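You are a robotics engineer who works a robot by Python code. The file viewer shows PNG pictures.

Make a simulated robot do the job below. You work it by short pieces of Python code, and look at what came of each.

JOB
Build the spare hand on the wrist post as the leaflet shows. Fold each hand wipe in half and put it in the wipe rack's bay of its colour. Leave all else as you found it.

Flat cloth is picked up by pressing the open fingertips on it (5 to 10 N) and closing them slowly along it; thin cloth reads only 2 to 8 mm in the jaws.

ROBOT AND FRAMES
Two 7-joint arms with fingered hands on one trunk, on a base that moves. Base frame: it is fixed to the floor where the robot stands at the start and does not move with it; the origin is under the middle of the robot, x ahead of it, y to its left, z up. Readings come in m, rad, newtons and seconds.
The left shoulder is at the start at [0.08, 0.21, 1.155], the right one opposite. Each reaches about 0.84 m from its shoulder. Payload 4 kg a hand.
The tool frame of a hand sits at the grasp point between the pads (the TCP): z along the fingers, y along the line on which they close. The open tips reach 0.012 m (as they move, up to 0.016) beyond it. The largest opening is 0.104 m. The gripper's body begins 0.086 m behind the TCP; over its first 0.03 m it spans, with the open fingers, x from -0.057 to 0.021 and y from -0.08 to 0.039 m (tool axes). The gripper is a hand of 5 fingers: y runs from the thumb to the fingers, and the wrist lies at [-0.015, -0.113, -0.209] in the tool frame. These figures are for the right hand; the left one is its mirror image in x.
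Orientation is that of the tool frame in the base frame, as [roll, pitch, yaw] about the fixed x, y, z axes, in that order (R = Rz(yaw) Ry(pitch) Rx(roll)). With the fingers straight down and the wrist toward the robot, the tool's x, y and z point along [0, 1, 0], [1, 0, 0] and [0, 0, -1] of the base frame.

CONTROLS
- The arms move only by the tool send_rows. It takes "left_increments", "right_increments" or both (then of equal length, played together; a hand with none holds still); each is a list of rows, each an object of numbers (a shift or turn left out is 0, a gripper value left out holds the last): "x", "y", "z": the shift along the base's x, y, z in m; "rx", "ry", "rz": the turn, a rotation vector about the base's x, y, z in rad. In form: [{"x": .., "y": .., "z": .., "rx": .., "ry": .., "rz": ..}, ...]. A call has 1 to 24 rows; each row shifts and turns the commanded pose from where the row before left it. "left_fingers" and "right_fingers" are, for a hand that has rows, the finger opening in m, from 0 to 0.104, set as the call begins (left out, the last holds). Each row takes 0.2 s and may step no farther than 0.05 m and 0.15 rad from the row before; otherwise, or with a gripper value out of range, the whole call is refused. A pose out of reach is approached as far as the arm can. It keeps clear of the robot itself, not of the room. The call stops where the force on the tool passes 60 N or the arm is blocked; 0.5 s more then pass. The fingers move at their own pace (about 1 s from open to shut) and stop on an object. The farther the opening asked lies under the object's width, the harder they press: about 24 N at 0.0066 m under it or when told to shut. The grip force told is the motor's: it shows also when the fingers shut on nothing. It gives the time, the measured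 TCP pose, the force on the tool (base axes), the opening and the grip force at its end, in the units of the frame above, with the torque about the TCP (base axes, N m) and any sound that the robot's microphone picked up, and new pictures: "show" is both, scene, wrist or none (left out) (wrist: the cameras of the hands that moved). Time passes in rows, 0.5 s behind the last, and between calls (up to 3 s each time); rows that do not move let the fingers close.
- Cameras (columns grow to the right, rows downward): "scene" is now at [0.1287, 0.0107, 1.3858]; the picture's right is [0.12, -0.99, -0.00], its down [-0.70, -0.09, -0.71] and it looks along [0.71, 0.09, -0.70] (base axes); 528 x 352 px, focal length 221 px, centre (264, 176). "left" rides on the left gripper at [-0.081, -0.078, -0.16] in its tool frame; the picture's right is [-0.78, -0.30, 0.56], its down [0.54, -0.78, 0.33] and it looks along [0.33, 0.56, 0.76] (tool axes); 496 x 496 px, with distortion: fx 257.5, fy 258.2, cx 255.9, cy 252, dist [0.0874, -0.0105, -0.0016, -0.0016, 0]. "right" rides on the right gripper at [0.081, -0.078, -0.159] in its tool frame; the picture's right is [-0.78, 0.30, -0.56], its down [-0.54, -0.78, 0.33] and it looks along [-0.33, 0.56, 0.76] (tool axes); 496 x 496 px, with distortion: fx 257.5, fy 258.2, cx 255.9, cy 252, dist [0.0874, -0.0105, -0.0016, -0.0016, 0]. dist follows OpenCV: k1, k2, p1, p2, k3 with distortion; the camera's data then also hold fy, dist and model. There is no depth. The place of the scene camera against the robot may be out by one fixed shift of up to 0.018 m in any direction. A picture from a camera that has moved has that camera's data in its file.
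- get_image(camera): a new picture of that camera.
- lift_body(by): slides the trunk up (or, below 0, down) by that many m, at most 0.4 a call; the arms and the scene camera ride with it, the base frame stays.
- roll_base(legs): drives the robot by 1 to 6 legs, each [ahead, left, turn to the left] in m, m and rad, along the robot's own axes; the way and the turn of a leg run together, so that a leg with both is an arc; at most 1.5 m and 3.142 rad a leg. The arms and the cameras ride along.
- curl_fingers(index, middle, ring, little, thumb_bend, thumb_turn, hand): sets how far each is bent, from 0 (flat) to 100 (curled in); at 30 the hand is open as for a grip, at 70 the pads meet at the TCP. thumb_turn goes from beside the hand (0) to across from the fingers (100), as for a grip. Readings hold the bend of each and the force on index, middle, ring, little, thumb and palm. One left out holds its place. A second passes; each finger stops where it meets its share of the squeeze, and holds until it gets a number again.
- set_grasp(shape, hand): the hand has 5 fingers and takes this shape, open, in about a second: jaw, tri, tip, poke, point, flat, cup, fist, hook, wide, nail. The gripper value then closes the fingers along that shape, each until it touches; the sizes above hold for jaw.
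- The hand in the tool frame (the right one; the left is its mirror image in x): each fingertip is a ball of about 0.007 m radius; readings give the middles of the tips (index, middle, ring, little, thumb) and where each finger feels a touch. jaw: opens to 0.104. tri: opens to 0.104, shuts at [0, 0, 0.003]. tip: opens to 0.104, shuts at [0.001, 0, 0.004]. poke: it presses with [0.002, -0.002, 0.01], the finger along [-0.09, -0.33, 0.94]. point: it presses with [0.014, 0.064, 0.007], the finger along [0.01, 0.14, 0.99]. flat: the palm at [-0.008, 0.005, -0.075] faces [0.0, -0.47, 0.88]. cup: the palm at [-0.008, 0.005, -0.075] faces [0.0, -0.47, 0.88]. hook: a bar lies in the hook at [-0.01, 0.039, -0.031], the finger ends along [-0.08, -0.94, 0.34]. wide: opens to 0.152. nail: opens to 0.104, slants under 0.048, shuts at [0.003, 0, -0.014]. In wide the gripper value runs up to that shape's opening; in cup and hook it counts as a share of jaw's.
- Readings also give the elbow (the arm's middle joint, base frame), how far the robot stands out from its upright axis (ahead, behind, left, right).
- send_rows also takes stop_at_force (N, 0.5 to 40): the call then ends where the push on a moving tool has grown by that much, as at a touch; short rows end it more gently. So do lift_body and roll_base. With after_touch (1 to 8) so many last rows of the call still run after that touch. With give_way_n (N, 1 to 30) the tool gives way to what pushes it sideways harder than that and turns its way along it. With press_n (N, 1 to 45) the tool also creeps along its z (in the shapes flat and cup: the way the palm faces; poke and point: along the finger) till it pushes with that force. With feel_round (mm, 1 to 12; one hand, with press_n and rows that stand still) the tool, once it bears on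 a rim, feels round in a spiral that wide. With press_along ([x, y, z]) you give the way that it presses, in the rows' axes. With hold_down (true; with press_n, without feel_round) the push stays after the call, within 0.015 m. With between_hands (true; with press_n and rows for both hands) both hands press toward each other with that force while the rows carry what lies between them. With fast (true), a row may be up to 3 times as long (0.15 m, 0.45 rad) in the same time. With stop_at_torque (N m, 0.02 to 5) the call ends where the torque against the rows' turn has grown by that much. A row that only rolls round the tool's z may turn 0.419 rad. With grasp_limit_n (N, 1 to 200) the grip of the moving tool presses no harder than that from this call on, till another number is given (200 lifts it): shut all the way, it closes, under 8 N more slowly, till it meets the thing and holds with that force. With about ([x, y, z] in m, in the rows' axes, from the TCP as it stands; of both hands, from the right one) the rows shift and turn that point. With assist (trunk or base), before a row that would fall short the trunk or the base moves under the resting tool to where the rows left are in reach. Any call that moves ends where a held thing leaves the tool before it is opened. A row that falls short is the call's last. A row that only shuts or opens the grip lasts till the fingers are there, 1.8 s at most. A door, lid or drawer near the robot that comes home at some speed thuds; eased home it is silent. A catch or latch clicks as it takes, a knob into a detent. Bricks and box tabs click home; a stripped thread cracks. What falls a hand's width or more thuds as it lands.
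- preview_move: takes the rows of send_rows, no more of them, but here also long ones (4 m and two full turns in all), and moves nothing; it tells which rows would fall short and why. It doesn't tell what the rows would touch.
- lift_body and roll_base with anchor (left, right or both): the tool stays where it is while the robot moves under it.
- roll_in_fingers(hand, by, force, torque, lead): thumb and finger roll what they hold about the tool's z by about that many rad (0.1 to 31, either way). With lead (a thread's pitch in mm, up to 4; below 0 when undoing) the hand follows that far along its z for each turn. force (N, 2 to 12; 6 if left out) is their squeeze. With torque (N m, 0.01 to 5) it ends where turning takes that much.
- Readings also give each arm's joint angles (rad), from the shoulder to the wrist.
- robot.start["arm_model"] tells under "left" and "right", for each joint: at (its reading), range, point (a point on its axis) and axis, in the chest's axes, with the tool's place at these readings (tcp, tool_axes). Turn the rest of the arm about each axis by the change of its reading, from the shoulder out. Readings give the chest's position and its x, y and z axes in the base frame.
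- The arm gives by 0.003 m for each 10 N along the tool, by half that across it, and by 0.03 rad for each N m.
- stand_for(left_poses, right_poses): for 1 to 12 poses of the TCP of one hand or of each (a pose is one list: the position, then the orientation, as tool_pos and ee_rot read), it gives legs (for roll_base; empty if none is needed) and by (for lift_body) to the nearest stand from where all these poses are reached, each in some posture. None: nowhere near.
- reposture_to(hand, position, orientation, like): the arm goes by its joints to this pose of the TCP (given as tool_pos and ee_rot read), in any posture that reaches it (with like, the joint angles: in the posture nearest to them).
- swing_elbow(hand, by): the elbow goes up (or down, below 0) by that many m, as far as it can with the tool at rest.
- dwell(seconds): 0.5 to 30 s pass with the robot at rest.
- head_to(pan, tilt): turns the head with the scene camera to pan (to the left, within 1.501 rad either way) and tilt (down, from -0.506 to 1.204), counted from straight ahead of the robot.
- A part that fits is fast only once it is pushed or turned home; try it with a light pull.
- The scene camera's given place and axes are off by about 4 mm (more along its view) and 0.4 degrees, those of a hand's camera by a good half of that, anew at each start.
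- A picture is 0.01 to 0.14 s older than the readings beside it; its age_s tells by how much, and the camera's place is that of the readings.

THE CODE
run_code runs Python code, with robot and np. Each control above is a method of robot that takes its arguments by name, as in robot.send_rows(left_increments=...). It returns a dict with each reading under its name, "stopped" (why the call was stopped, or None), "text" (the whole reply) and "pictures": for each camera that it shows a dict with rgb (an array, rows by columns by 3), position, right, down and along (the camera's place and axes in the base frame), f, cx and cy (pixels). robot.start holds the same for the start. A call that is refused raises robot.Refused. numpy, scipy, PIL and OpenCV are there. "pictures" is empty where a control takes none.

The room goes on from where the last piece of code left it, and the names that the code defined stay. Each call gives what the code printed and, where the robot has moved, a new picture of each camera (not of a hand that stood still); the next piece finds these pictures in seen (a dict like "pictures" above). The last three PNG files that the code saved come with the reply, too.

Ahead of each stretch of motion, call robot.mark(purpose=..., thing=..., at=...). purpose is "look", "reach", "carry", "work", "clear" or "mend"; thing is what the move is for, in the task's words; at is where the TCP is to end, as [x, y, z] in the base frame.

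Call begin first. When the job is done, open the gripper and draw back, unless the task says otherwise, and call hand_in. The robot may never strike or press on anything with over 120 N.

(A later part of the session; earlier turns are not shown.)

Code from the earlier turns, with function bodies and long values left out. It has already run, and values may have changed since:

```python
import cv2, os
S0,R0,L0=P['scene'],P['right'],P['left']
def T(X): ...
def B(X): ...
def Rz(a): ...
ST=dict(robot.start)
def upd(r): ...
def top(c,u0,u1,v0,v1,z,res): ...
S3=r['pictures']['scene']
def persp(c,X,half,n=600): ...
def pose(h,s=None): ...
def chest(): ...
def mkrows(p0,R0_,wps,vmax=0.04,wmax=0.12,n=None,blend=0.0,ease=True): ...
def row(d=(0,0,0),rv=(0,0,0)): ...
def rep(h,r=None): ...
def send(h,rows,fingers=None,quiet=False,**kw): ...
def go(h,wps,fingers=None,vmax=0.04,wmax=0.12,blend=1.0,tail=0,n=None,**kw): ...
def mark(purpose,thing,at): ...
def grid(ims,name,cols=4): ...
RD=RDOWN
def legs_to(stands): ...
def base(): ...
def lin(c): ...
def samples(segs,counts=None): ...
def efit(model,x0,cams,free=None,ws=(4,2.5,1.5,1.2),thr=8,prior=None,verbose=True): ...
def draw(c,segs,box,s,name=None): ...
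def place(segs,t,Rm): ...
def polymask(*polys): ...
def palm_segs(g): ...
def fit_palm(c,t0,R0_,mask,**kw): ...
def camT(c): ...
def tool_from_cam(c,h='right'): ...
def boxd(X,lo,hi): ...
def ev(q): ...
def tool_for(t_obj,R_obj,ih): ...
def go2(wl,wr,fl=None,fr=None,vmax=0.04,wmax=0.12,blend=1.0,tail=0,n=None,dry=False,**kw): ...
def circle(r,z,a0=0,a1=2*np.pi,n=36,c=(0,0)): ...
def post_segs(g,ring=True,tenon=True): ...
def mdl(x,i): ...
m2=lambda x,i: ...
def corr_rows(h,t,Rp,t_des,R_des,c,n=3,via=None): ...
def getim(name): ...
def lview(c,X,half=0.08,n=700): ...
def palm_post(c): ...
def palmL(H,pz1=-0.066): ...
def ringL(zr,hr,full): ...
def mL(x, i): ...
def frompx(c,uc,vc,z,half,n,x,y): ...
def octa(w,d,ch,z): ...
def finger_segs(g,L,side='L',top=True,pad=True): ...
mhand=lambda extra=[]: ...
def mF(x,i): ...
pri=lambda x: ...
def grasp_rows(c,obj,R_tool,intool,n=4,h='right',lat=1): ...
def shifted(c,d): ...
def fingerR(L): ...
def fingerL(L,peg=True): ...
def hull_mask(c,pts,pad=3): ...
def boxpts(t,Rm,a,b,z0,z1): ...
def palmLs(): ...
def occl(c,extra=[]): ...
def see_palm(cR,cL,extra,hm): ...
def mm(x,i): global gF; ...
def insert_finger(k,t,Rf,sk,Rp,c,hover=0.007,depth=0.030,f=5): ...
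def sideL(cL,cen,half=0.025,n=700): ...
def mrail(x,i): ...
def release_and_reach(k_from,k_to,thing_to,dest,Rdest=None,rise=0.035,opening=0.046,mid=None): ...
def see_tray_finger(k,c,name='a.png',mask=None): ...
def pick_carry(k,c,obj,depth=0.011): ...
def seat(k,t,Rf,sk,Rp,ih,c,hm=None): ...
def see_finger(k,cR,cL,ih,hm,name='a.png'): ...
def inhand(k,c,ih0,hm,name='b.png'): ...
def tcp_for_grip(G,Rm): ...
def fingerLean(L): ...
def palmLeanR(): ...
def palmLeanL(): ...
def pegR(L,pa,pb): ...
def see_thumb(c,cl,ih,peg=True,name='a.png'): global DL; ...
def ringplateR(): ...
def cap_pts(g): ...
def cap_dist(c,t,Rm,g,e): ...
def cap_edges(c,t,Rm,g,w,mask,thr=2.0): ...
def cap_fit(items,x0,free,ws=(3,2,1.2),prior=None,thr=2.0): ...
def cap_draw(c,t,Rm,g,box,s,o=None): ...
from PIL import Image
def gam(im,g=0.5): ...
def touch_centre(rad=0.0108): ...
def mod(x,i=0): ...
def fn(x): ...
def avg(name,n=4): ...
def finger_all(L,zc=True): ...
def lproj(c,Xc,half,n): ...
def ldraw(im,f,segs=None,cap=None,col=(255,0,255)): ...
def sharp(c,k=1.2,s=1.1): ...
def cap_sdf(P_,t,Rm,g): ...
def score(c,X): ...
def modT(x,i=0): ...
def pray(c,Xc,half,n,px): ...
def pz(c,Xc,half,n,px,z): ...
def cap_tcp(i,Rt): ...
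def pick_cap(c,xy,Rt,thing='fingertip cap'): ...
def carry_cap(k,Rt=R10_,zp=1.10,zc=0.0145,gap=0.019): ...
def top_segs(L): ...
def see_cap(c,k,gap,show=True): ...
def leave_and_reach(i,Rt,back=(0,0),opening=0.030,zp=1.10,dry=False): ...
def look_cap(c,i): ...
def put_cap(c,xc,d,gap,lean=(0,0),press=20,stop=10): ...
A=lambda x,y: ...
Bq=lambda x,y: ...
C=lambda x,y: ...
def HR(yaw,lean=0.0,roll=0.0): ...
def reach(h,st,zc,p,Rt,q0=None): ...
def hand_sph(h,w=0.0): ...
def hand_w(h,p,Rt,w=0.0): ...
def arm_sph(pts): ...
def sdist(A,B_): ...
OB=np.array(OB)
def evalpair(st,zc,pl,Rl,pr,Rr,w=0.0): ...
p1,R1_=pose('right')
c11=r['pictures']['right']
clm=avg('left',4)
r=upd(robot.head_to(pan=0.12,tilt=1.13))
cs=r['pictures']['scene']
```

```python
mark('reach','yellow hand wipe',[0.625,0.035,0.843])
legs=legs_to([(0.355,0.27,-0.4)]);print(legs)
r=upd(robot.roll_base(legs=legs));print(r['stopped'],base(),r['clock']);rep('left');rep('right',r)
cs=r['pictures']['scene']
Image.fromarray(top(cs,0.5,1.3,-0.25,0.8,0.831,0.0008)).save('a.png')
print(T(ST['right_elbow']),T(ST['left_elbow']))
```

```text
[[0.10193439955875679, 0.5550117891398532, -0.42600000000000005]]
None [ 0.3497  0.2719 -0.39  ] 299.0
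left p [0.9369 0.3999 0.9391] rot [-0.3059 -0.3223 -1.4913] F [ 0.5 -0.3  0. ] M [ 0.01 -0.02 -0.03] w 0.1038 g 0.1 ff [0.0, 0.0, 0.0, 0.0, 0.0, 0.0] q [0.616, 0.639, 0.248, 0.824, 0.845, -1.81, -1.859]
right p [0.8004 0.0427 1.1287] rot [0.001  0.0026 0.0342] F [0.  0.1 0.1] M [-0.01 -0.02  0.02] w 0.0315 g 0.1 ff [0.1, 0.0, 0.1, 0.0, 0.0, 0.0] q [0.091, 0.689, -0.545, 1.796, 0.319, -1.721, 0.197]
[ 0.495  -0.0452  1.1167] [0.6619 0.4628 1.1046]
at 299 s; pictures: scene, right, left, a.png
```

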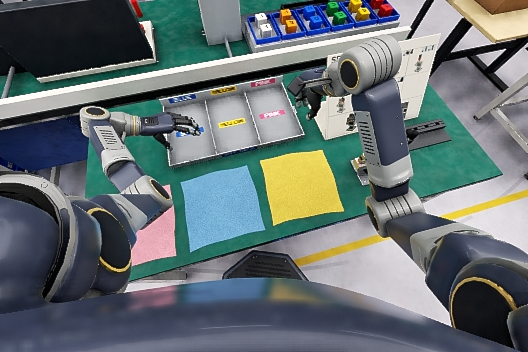

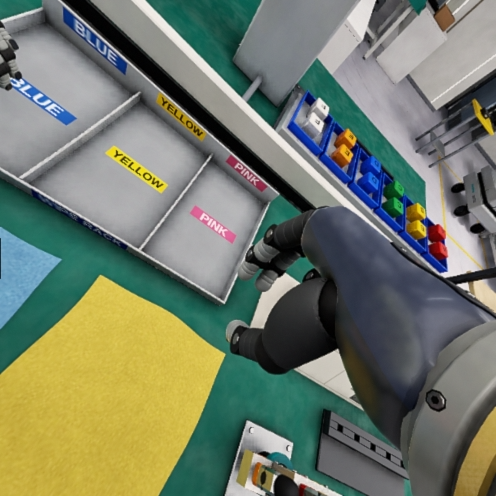

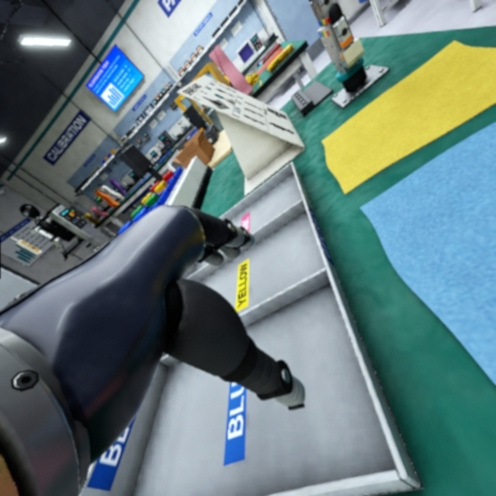

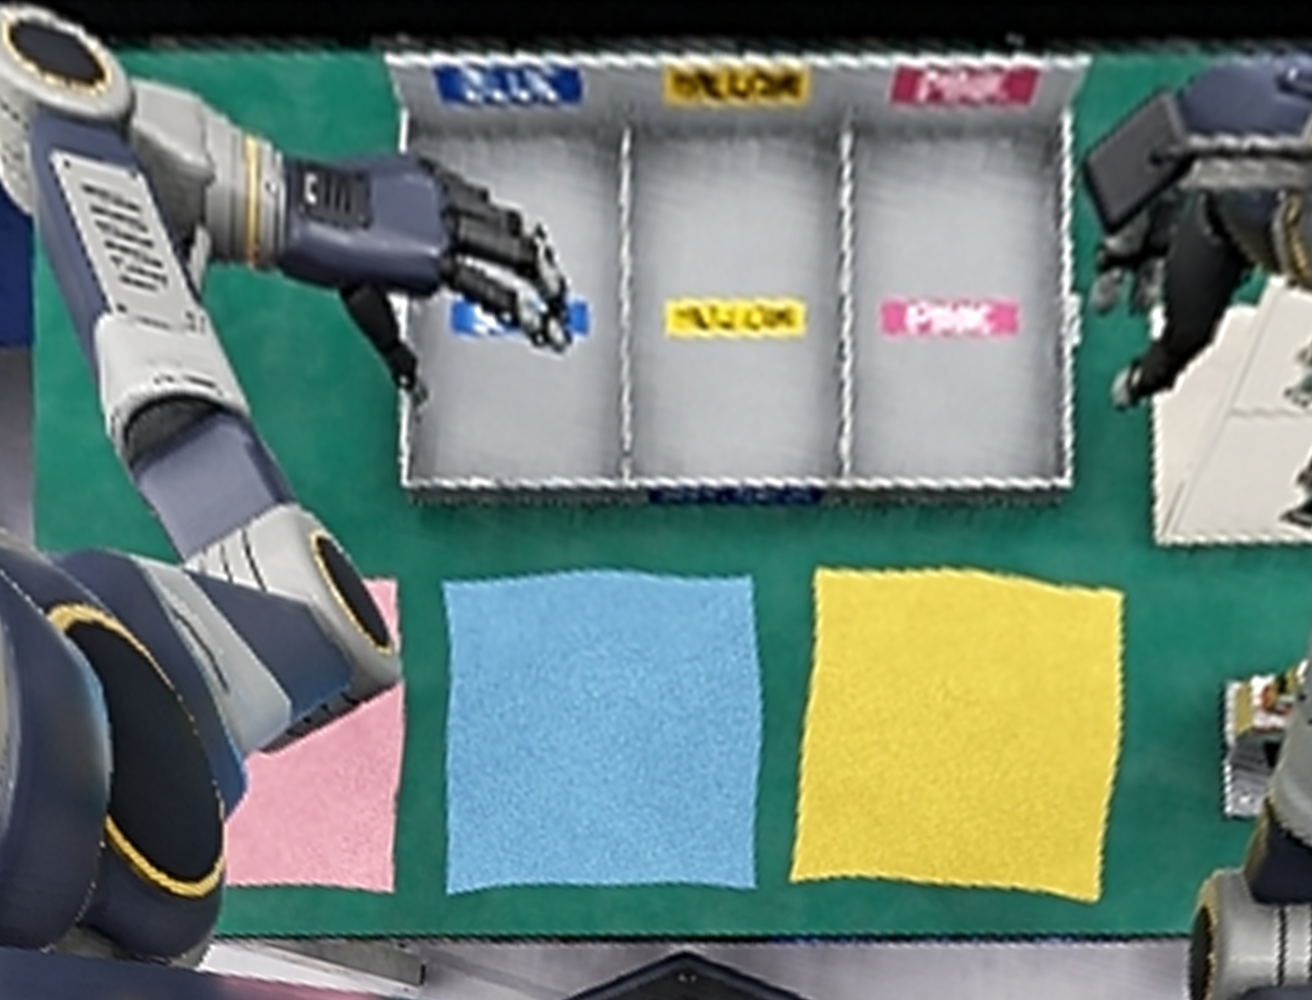

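```python
cR=avg('right',2);cL=avg('left',2);cs=avg('scene',3)
def colmask(im,k):
    f_=im.astype(float);r_,g_,b_=f_[...,0],f_[...,1],f_[...,2]
    if k=='yellow': return (r_>110)&(g_>100)&(b_<0.72*g_)&(r_>0.95*g_)
    if k=='blue': return (b_>120)&(b_>1.22*r_)&(g_>1.1*r_)&(b_>1.04*g_)&(g_>0.65*b_)
    if k=='pink': return (r_>130)&(r_>1.12*g_)&(b_>1.02*g_)&(r_>1.04*b_)&(g_>0.55*r_)
def outline(c,k,box,z=0.833,res=0.001):
    u0,u1,v0,v1=box;im=top(c,u0,u1,v0,v1,z,res);m=colmask(im,k).astype(np.uint8)
    m=cv2.morphologyEx(m,cv2.MORPH_OPEN,np.ones((5,5),np.uint8));m=cv2.morphologyEx(m,cv2.MORPH_CLOSE,np.ones((7,7),np.uint8))
    cn=max(cv2.findContours(m,cv2.RETR_EXTERNAL,cv2.CHAIN_APPROX_NONE)[0],key=cv2.contourArea)[:,0,:]
    P_=np.c_[u1-cn[:,1]*res,v1-cn[:,0]*res]
    cor=np.array([P_[np.argmax(P_@d)] for d in((1,1),(1,-1),(-1,-1),(-1,1))]) # BL BR FR FL
    return P_,cor,cv2.contourArea(cn)*res*res,im
for nm,c_ in(('scene',cs),('right',cR),('left',cL)):
    P_,cor,A_,im=outline(c_,'yellow',(0.55,0.88,-0.14,0.19));print(nm,cor.round(4).tolist(),round(A_,4))
    if nm=='scene': PY,CY=P_,cor
P_,cor,A_,im=outline(cs,'blue',(0.55,0.88,0.17,0.48));print('blue',cor.round(4).tolist(),A_);PB,CB=P_,cor
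for uu in (0.62,0.64,0.71,0.78,0.80):
    s_=PY[abs(PY[:,0]-uu)<0.002][:,1];print(uu,s_.min().round(4),s_.max().round(4),(s_.min()+s_.max())/2)
def grid_top(c,u0,u1,v0,v1,z,res=0.0005,step=0.02):
    im=top(c,u0,u1,v0,v1,z,res).copy()
    for u in np.arange(np.ceil(u0/step)*step,u1,step):
        y=int(round((u1-u)/res));cv2.line(im,(0,y),(12,y),(255,0,255),1);cv2.putText(im,'%.2f'%u,(14,y+4),0,0.4,(255,0,255),1)
    for v in np.arange(np.ceil(v0/step)*step,v1,step):
        x=int(round((v1-v)/res));cv2.line(im,(x,0),(x,12),(255,0,255),1);cv2.putText(im,'%.2f'%v,(x-14,24),0,0.35,(255,0,255),1)
    return im
grid([grid_top(cR,0.86,1.22,-0.08,0.50,0.861),grid_top(cs,0.86,1.22,-0.08,0.50,0.861)],'a.png',1)
```

```text
scene [[0.842, 0.145], [0.822, -0.094], [0.581, -0.074], [0.598, 0.167]] 0.0597
right [[0.845, 0.156], [0.828, -0.088], [0.64, -0.074], [0.615, 0.094]] 0.0507
left [[0.848, 0.161], [0.829, -0.078], [0.587, -0.063], [0.669, 0.175]] 0.0559
blue [[0.834, 0.444], [0.835, 0.198], [0.589, 0.198], [0.585, 0.442]] 0.061409500000000006
0.62 -0.079 0.164 0.042499999999999996
0.64 -0.082 0.161 0.03949999999999999
0.71 -0.094 0.157 0.031499999999999986
0.78 -0.094 0.148 0.026999999999999982
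0.8 -0.094 0.147 0.026499999999999982
at 299 s; pictures: a.png
```

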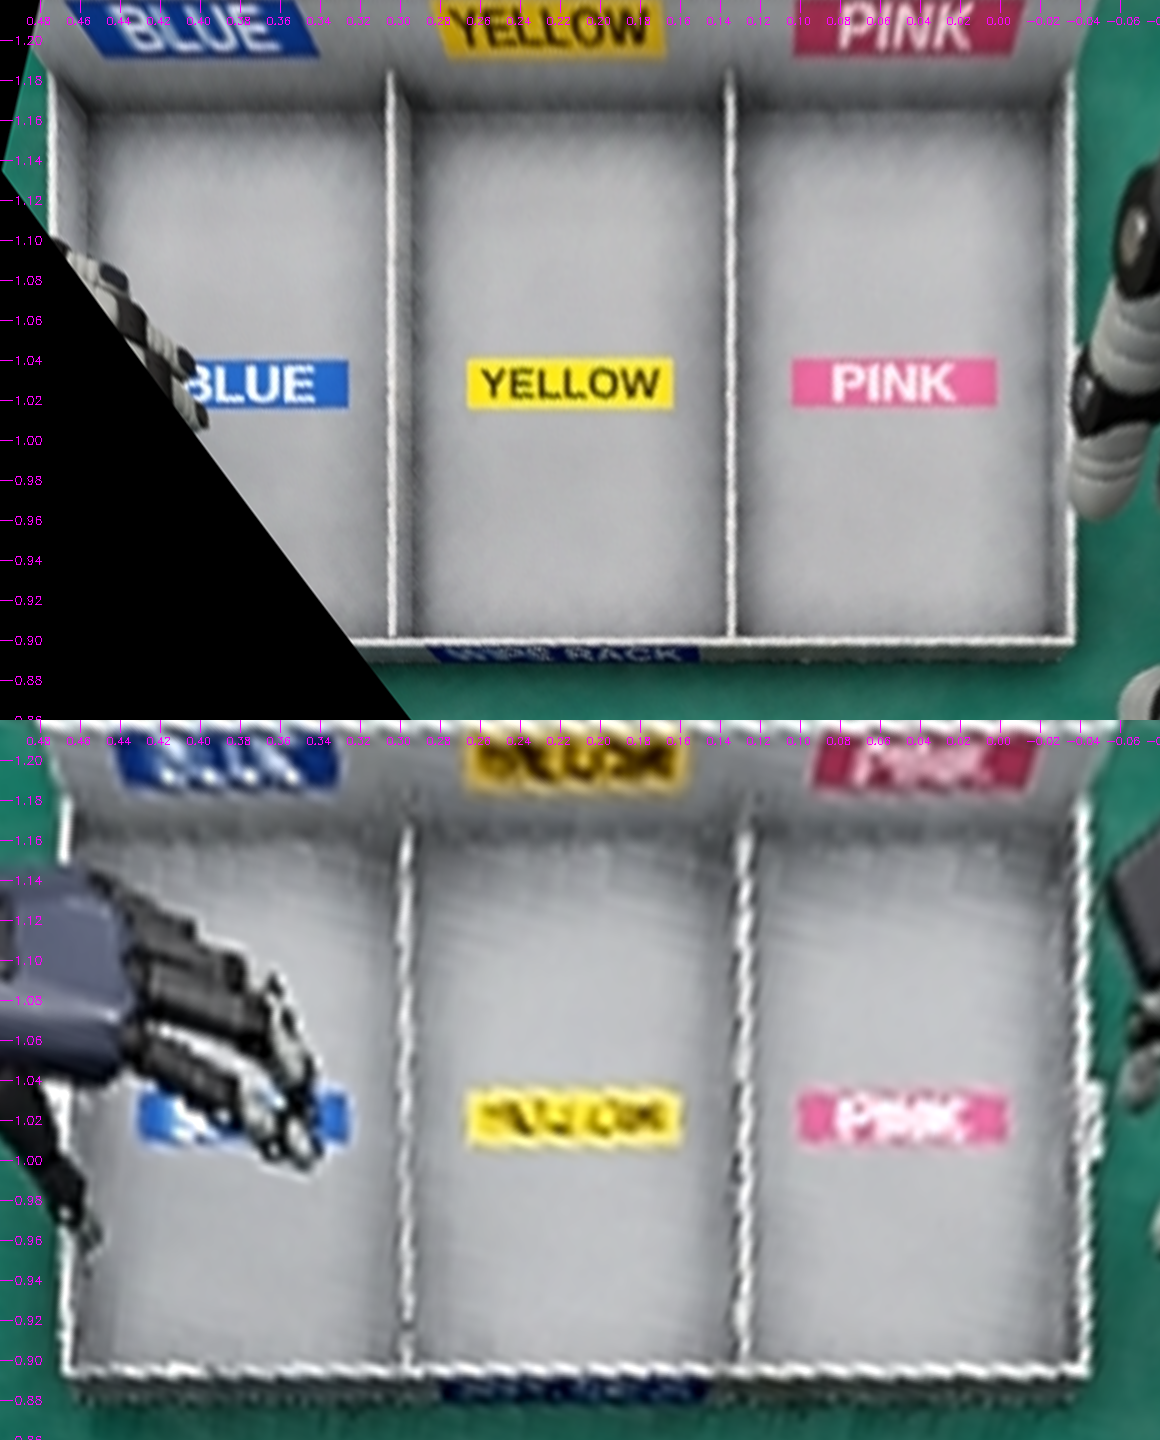

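```python
BAY={'pink':0.0495,'yellow':0.2195,'blue':0.389};UB=1.041
OB[:,1]+=0.010;OB[:,0]+=0.004
DZ=0.148
pf=np.array([0.797,0.034,0.843]);pn=np.array([0.637,0.047,0.843]);Rf=HR(-1.65,0.06);Rn=HR(1.49,0.0)
st=base();print(evalpair(st,1.21,pf,Rf,pn,Rn,0.06))
for yl,ll,yr,lr in[(-1.45,0.3,1.3,0.25),(-1.45,0.3,1.3,0.3),(-1.35,0.3,1.25,0.3)]:
    print(evalpair(st,1.21,[UB+0.076,BAY['yellow']+0.028,0.856],HR(yl,ll),[UB-0.084,BAY['yellow']+0.028,0.856],HR(yr,lr),0.02)[:3])
up=np.array([0,0,DZ+0.055])
wl=[(pf+up+[0.03,0.12,0.0],HR(-1.6,0.12,-0.08)),(pf+up,Rf)];wr=[(pn+up,Rn)]
r=go2(wl,wr,dry=True,wmax=0.14)
```

```text
('eL 0.000 dL 0.452 eR 0.000 dR 0.360 | hands 0.054 arms 0.054 obst 0.054', array([-0.2146,  0.5701, -0.2396,  1.3069,  0.5521, -1.3708, -0.8031]), array([ 0.9866,  0.7709, -1.5244,  1.7249,  1.3858, -1.4812, -1.2035]), array([[0.5007, 0.4379, 1.2802],
       [0.5008, 0.4378, 1.2102],
       [0.541 , 0.41  , 1.1345],
       [0.6239, 0.3585, 0.9475],
       [0.679 , 0.2921, 0.9943],
       [0.8084, 0.1459, 1.0533],
       [0.8085, 0.1039, 0.9973]]), array([[ 0.341 ,  0.0495,  1.2805],
       [ 0.3412,  0.0493,  1.2105],
       [ 0.3534, -0.0124,  1.146 ],
       [ 0.3623, -0.1594,  0.995 ],
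       [ 0.4482, -0.121 ,  1.0229],
       [ 0.6428, -0.0673,  1.0521],
       [ 0.6462, -0.0253,  0.9963]]))
('eL 0.000 dL 0.581 eR 0.000 dR 0.577 | hands 0.025 arms 0.025 obst 0.155', array([ 0.3552,  1.1334, -0.5319,  0.3836,  1.1146, -1.0444, -1.53  ]), array([-0.4182,  1.107 , -0.5811,  0.4436,  1.1108, -0.986 , -1.3211]))
('eL 0.000 dL 0.581 eR 0.000 dR 0.568 | hands 0.025 arms 0.025 obst 0.147', array([ 0.3552,  1.1334, -0.5319,  0.3836,  1.1146, -1.0444, -1.53  ]), array([-0.3839,  1.0634, -0.6303,  0.5345,  1.1159, -0.9481, -1.3029]))
('eL 0.000 dL 0.572 eR 0.000 dR 0.564 | hands 0.017 arms 0.017 obst 0.144', array([ 0.3752,  1.0704, -0.5064,  0.4948,  1.0438, -1.0074, -1.3973]), array([-0.3699,  1.0413, -0.6455,  0.5787,  1.0948, -0.9216, -1.2308]))
12 every row is in reach
left fingertips at the last pose, as now bent (base frame): [[0.779, 0.103, 1.043], [0.796, 0.103, 1.043], [0.813, 0.104, 1.048], [0.827, 0.108, 1.068], [0.776, 0.22, 1.045]]
right fingertips at the last pose, as now bent (base frame): [[0.61, 0.17, 1.042], [0.628, 0.171, 1.041], [0.647, 0.143, 1.1], [0.659, 0.142, 1.107], [0.623, 0.126, 1.043]]
at 299 s; pictures: scene
```

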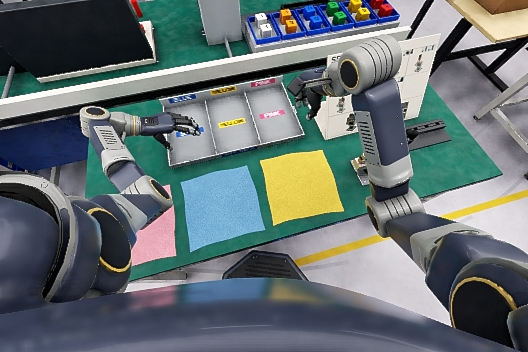

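```python
mark('reach','yellow hand wipe',pn)
r=go2(wl,wr,fl=0.06,fr=0.06,wmax=0.14,grasp_limit_n=7)
print('elbows',T(ST['left_elbow']),T(ST['right_elbow']))
assert T(ST['right_elbow'])[0]<0.55
r=upd(robot.lift_body(by=-DZ));rep('left');rep('right',r);print(chest()[0],'elbows',T(ST['left_elbow']),T(ST['right_elbow']))
print(ST['left_fingertips'],ST['right_fingertips'])
cR=getim('right');cL=getim('left');cs=getim('scene')
grid([grid_top(c_,0.56,0.88,-0.12,0.20,0.833) for c_ in (cR,cL,cs)],'a.png',3)
```

```text
left p [0.7972 0.0314 1.0465] rot [ 0.0526 -0.0492 -1.647 ] F [-0.4 -0.2  0.2] M [ 0.04 -0.01  0.  ] w 0.0599 g 0.0 ff [0.1, 0.0, 0.0, 0.0, 0.1, 0.0] q [-0.264, 0.63, -0.155, 1.422, 0.517, -1.538, -0.747]
right p [0.6353 0.0464 1.0441] rot [ 0.0058 -0.003   1.4854] F [ 0.1 -0.7  0.2] M [-0.   -0.02  0.03] w 0.0613 g 0.0 ff [0.1, 0.0, 0.1, 0.1, 0.0, 0.1] q [0.6, 0.442, -0.777, 1.836, 1.087, -1.997, -1.197]
  >> left joints allow a turn about the tool's z of: [1.745, -1.745]
  >> right joints allow a turn about the tool's z of: [2.269, -2.618]
elbows [0.6319 0.3373 1.1026] [ 0.3919 -0.0588  1.0796]
left p [0.7975 0.0305 0.9007] rot [ 0.0519 -0.0468 -1.647 ] F [ 0.6  0.1 -0.6] M [-0.01  0.03  0.02] w 0.0599 g 0.1 ff [0.0, 0.1, 0.1, 0.1, 0.0, 0.0] q [-0.271, 0.635, -0.148, 1.421, 0.513, -1.545, -0.747]
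right p [0.6351 0.0457 0.8985] rot [ 0.0042 -0.0045  1.4864] F [0.7 0.5 0.5] M [0.   0.02 0.  ] w 0.0613 g 0.0 ff [0.1, 0.1, 0.1, 0.0, 0.0, 0.0] q [0.593, 0.442, -0.771, 1.836, 1.086, -1.997, -1.197]
[0.3519 0.2679 1.2097] elbows [0.6346 0.3357 0.9577] [ 0.3964 -0.059   0.9338]
[[-0.0063, 0.037, 0.0037], [0.0111, 0.0368, 0.0033], [0.0277, 0.0384, -0.0004], [0.0425, 0.0395, -0.0126], [0.0006, -0.0373, 0.0032]] [[0.0096, 0.0373, 0.0042], [-0.0085, 0.0369, 0.0039], [-0.0253, -0.0072, -0.0555], [-0.0364, -0.0101, -0.0627], [0.0001, -0.0384, 0.0031]]
at 305 s; pictures: scene, right, left, a.png
```

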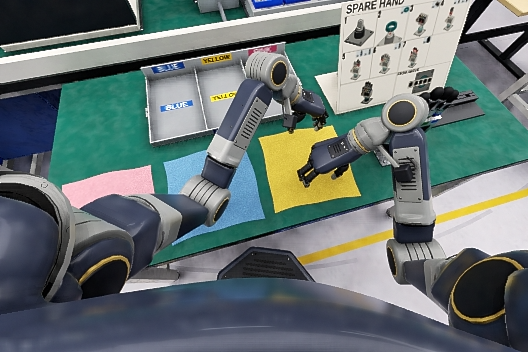

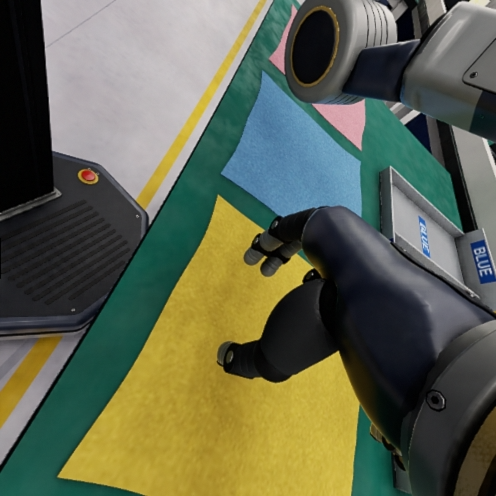

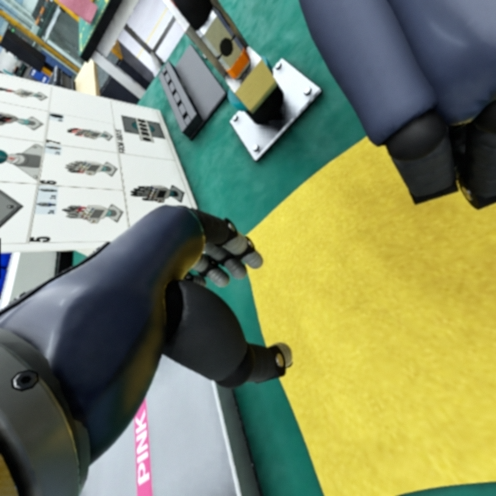

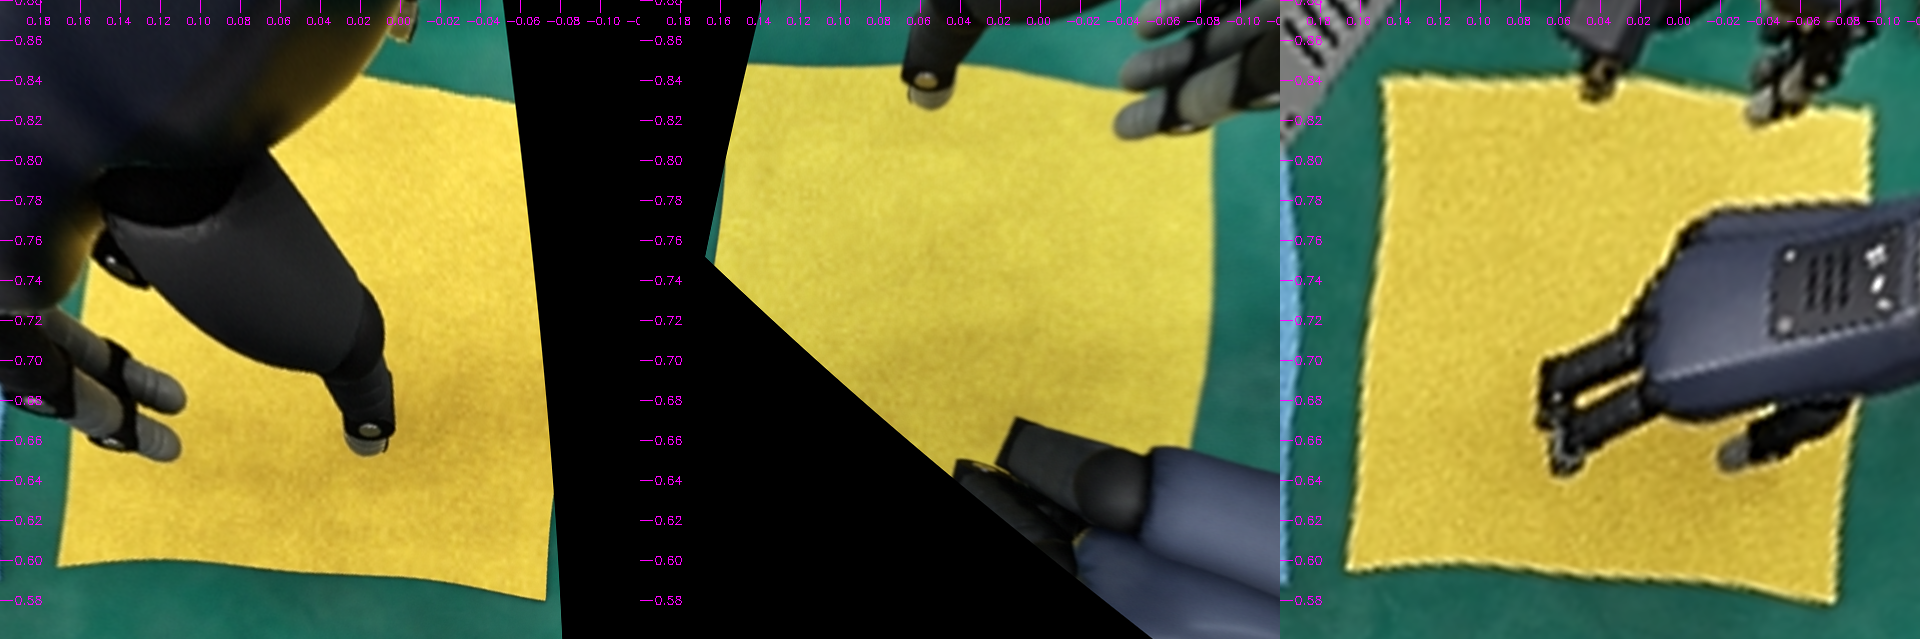

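```python
def tipsw(h):
    p,Rm=pose(h);return np.array(ST[h+'_fingertips'])@Rm.T+p
print(tipsw('left'),tipsw('right'))
def send2(rl,rr,fl=None,fr=None,quiet=False,**kw):
    a=dict(left_increments=rl,right_increments=rr)
    if fl is not None: a['left_fingers']=float(fl)
    if fr is not None: a['right_fingers']=float(fr)
    r=upd(robot.send_rows(**a,**kw))
    if not quiet: rep('left');rep('right',r)
    return r
def down_to_cloth(pf,Rf,pn,Rn,n=4):
    pl,Rl=pose('left');pr,Rr=pose('right')
    def rows(p,Rm,q,Rt):
        dz=p[2]-q[2]
        return mkrows(p,Rm,[([q[0],q[1],p[2]-0.3*dz],Rt)],n=1,ease=False)+[row((0,0,-dz*k)) for k in (0.38,0.22,0.10)]
    send2(rows(pl,Rl,pf,Rf),rows(pr,Rr,pn,Rn),quiet=True)
    r=send2([row()]*4,[row()]*4,press_n=7)
    print('elbows',T(ST['left_elbow']),T(ST['right_elbow']))
    return r
Rf=HR(-1.65,0.03,-0.012);Rn=HR(1.49,0.0,0.022)
r=down_to_cloth([0.7975,0.0355,0.846],Rf,[0.636,0.045,0.846],Rn)
print(tipsw('left'),tipsw('right'))
```

```text
[[ 0.7886 -0.0059  0.8964]
 [ 0.8059 -0.0071  0.8979]
 [ 0.8221 -0.0099  0.9026]
 [ 0.8359 -0.0122  0.9157]
 [ 0.8011  0.0676  0.8978]] [[0.6287 0.0837 0.8945]
 [0.6467 0.0817 0.8948]
 [0.6597 0.036  0.954 ]
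 [0.6705 0.0322 0.9611]
 [0.6317 0.0074 0.8952]]
left p [0.7975 0.0384 0.8434] rot [ 0.0179 -0.0354 -1.6558] F [-0.8  0.7  8.3] M [ 0.04  0.03 -0.02] w 0.0596 g 0.2 ff [0.0, 0.0, 0.0, 0.0, 1.7, 0.0] q [-0.253, 0.548, -0.136, 1.326, 0.548, -1.41, -0.853]
right p [0.6368 0.0462 0.8425] rot [ 0.0142 -0.0072  1.4953] F [ 1.5 -0.6  6.7] M [-0.06 -0.04 -0.01] w 0.0595 g 0.1 ff [0.1, 0.1, 0.0, 0.0, 0.0, 0.0] q [0.754, 0.377, -0.972, 1.73, 1.025, -1.862, -1.351]
  >> left_touch: [-, -, -, -, [-0.0036, -0.0431, 0.0113]]
  >> left joints allow a turn about the tool's z of: [1.571, -1.92]
  >> right joints allow a turn about the tool's z of: [1.396, -2.618]
elbows [0.6128 0.3536 0.9471] [ 0.3671 -0.0547  0.9263]
[[ 0.7882  0.002   0.8398]
 [ 0.8056  0.0007  0.8408]
 [ 0.8218 -0.0022  0.8451]
 [ 0.8361 -0.0044  0.8578]
 [ 0.8003  0.0762  0.8404]] [[0.63   0.0842 0.8389]
 [0.648  0.0824 0.8391]
 [0.6617 0.0363 0.8978]
 [0.6726 0.0325 0.9049]
 [0.634  0.0081 0.8402]]
at 307 s; pictures: scene, right, left
```

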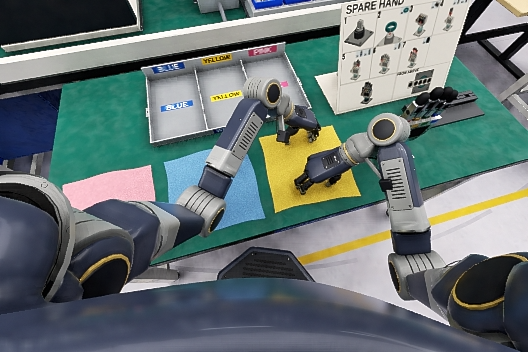

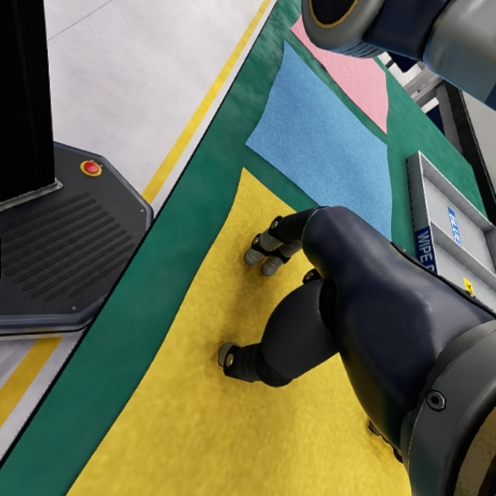

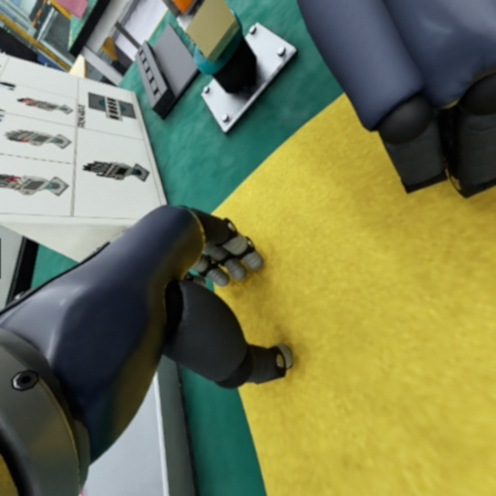

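```python
mark('work','yellow hand wipe',pose('right')[0])
r=send2([row()]*9,[row()]*9,fl=0.0,fr=0.0,press_n=7,grasp_limit_n=7,show='both')
print(tipsw('left'),tipsw('right'),r['clock'])
cR=r['pictures']['right'];cL=r['pictures']['left'];cs=r['pictures']['scene']
grid([grid_top(c_,0.56,0.88,-0.12,0.20,0.833) for c_ in (cR,cL,cs)],'a.png',3)
```

```text
left p [0.7983 0.036  0.8428] rot [ 0.005  -0.0397 -1.6569] F [0.  0.1 1.2] M [-0.   -0.01  0.02] w 0.0228 g 6.6 ff [0.0, 0.1, 0.0, 0.0, 0.0, 0.1] q [-0.253, 0.548, -0.133, 1.326, 0.557, -1.407, -0.855]
right p [0.6373 0.0449 0.8426] rot [ 0.0113 -0.0024  1.4943] F [-1.   1.2  0.8] M [-0.03  0.    0.01] w 0.0232 g 0.1 ff [0.0, 0.0, 0.1, 0.0, 0.0, 0.0] q [0.752, 0.382, -0.97, 1.731, 1.025, -1.868, -1.346]
  STOPPED: stopped in row 9 (right hand): the held thing left the tool; the commanded pose is now the measured one
  >> left joints allow a turn about the tool's z of: [1.571, -1.92]
  >> right joints allow a turn about the tool's z of: [1.396, -2.618]
  >> stopped in row 9 (right hand): the held thing left the tool; the commanded pose is now the measured one
[[0.7906 0.0187 0.8398]
 [0.8075 0.022  0.8402]
 [0.8241 0.0179 0.8439]
 [0.8391 0.0171 0.8565]
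 [0.799  0.0504 0.841 ]] [[0.6292 0.057  0.8388]
 [0.6467 0.0544 0.838 ]
 [0.6623 0.0353 0.8979]
 [0.6722 0.0319 0.9041]
 [0.6342 0.0155 0.8396]] 310.2
at 311 s; pictures: scene, right, left, a.png
```

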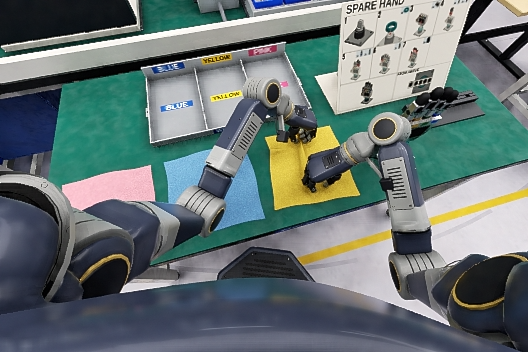

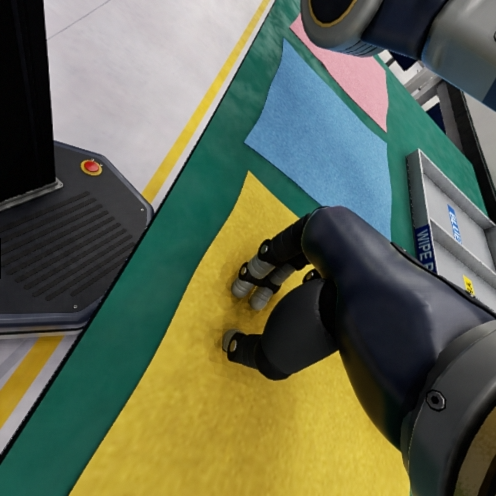

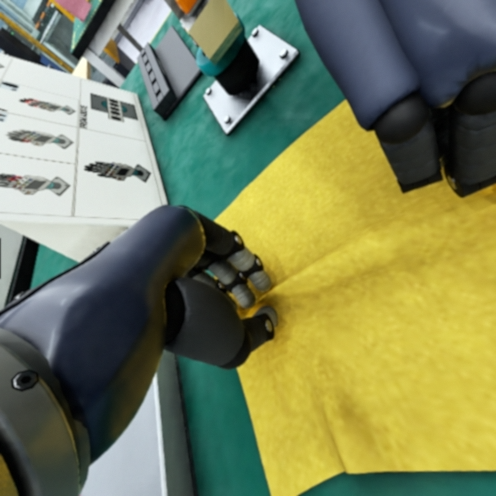

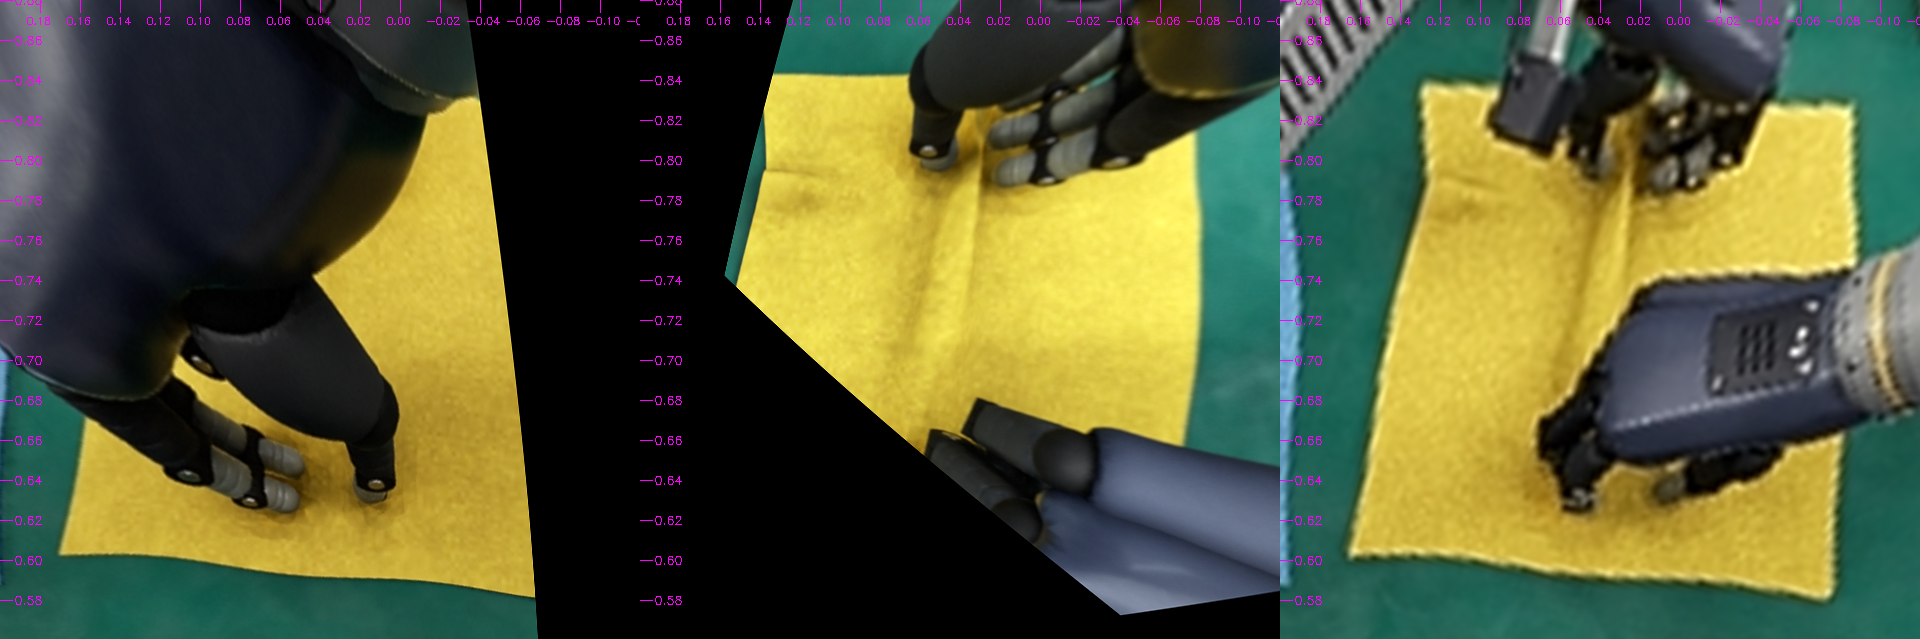

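```python
cL=avg('left',5);cR=avg('right',4)
def enh(im,lo=120,hi=250):
    g_=im[...,:2].astype(float).mean(-1);return cv2.cvtColor(np.clip((g_-lo)/(hi-lo)*255,0,255).astype(np.uint8),cv2.COLOR_GRAY2RGB)
a=grid_top(cL,0.60,0.88,-0.10,0.18,0.833,0.0003);b=grid_top(cR,0.56,0.84,-0.10,0.18,0.833,0.0003)
grid([enh(a[:930,:930],150,240),enh(b[:930,:930],130,230)],'a.png',2)
print(ST['left_bend'],ST['right_bend'],ST['left_fingertips'],ST['right_fingertips'])
```

```text
[62.0, 66.0, 64.0, 65.0, 61.0, 100.0] [66.0, 68.0, 95.0, 96.0, 55.0, 100.0] [[-0.0062, 0.0178, 0.0032], [0.0103, 0.0131, 0.0032], [0.0273, 0.0158, 0.0], [0.0427, 0.0156, -0.0121], [-0.0005, -0.0144, 0.0015]] [[0.009, 0.0114, 0.004], [-0.0087, 0.0102, 0.0046], [-0.0253, -0.0072, -0.0555], [-0.0354, -0.0098, -0.0618], [0.0008, -0.0296, 0.0028]]
at 311 s; pictures: a.png
```

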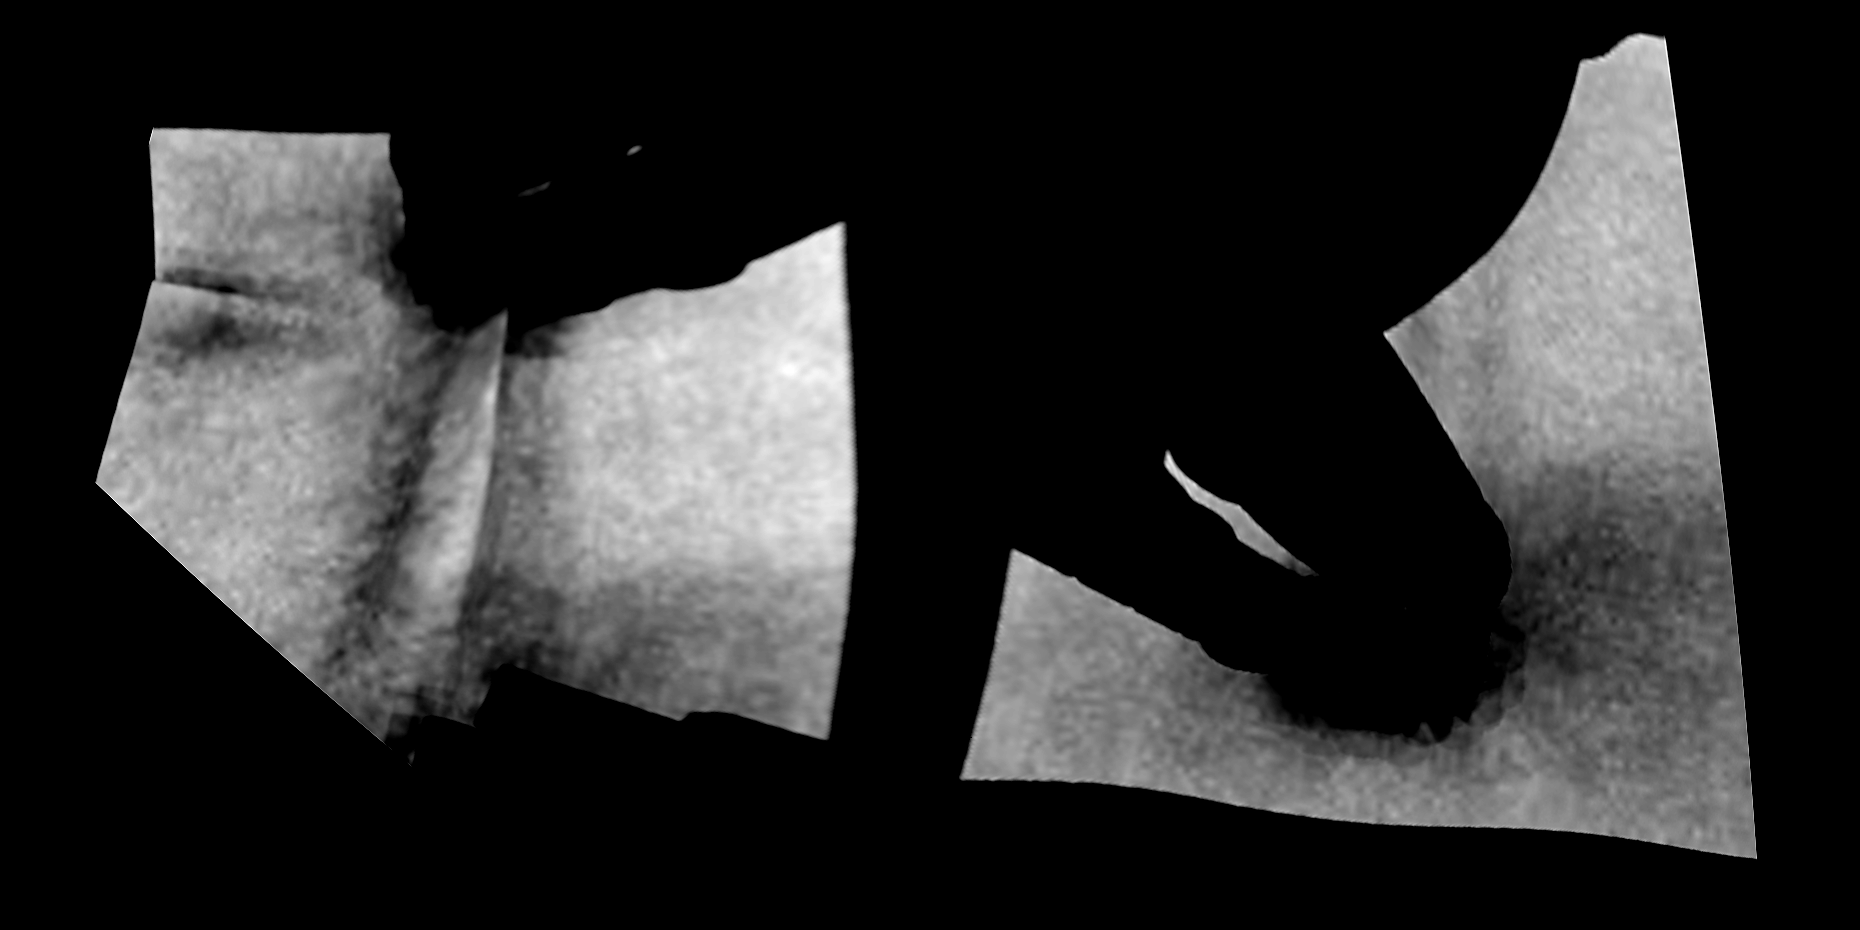

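```python
mark('mend','yellow hand wipe',pose('right')[0]+[0,0,0.012])
rl=[row((0,0,-0.002))]+[row()]*6;rr=[row((0,0,0.008)),row((0,0,0.004))]+[row()]*5
r=send2(rl,rr,fl=0.0,fr=0.08,grasp_limit_n=20,show='both')
print(tipsw('left'),tipsw('right'),r['clock'])
cR=r['pictures']['right'];cL=r['pictures']['left'];cs=r['pictures']['scene']
grid([grid_top(c_,0.56,0.88,-0.12,0.20,0.833) for c_ in (cR,cL,cs)],'a.png',3)
```

```text
left p [0.7985 0.0345 0.8427] rot [ 0.0065 -0.0413 -1.6579] F [-0.2 -0.3  4.8] M [0.01 0.02 0.01] w 0.0033 g 20.4 ff [0.0, 0.0, 0.0, 0.0, 0.0, 0.0] q [-0.253, 0.548, -0.133, 1.325, 0.559, -1.403, -0.857]
right p [0.6372 0.0432 0.8558] rot [ 0.012  -0.0033  1.4943] F [ 0.2 -0.   0.7] M [ 0.    0.02 -0.04] w 0.0793 g 0.1 ff [0.0, 0.0, 0.0, 0.1, 0.1, 0.1] q [0.738, 0.403, -0.955, 1.752, 1.051, -1.885, -1.311]
  >> left joints allow a turn about the tool's z of: [1.571, -1.92]
  >> right joints allow a turn about the tool's z of: [1.396, -2.618]
[[0.7924 0.0257 0.8395]
 [0.8089 0.0289 0.8394]
 [0.8249 0.0297 0.8431]
 [0.8407 0.0278 0.8562]
 [0.7981 0.0404 0.8409]] [[ 0.6323  0.0907  0.8522]
 [ 0.65    0.0891  0.8518]
 [ 0.6622  0.0335  0.9111]
 [ 0.6724  0.0317  0.9179]
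 [ 0.6332 -0.0052  0.8523]] 312.8
at 313 s; pictures: scene, right, left, a.png
```

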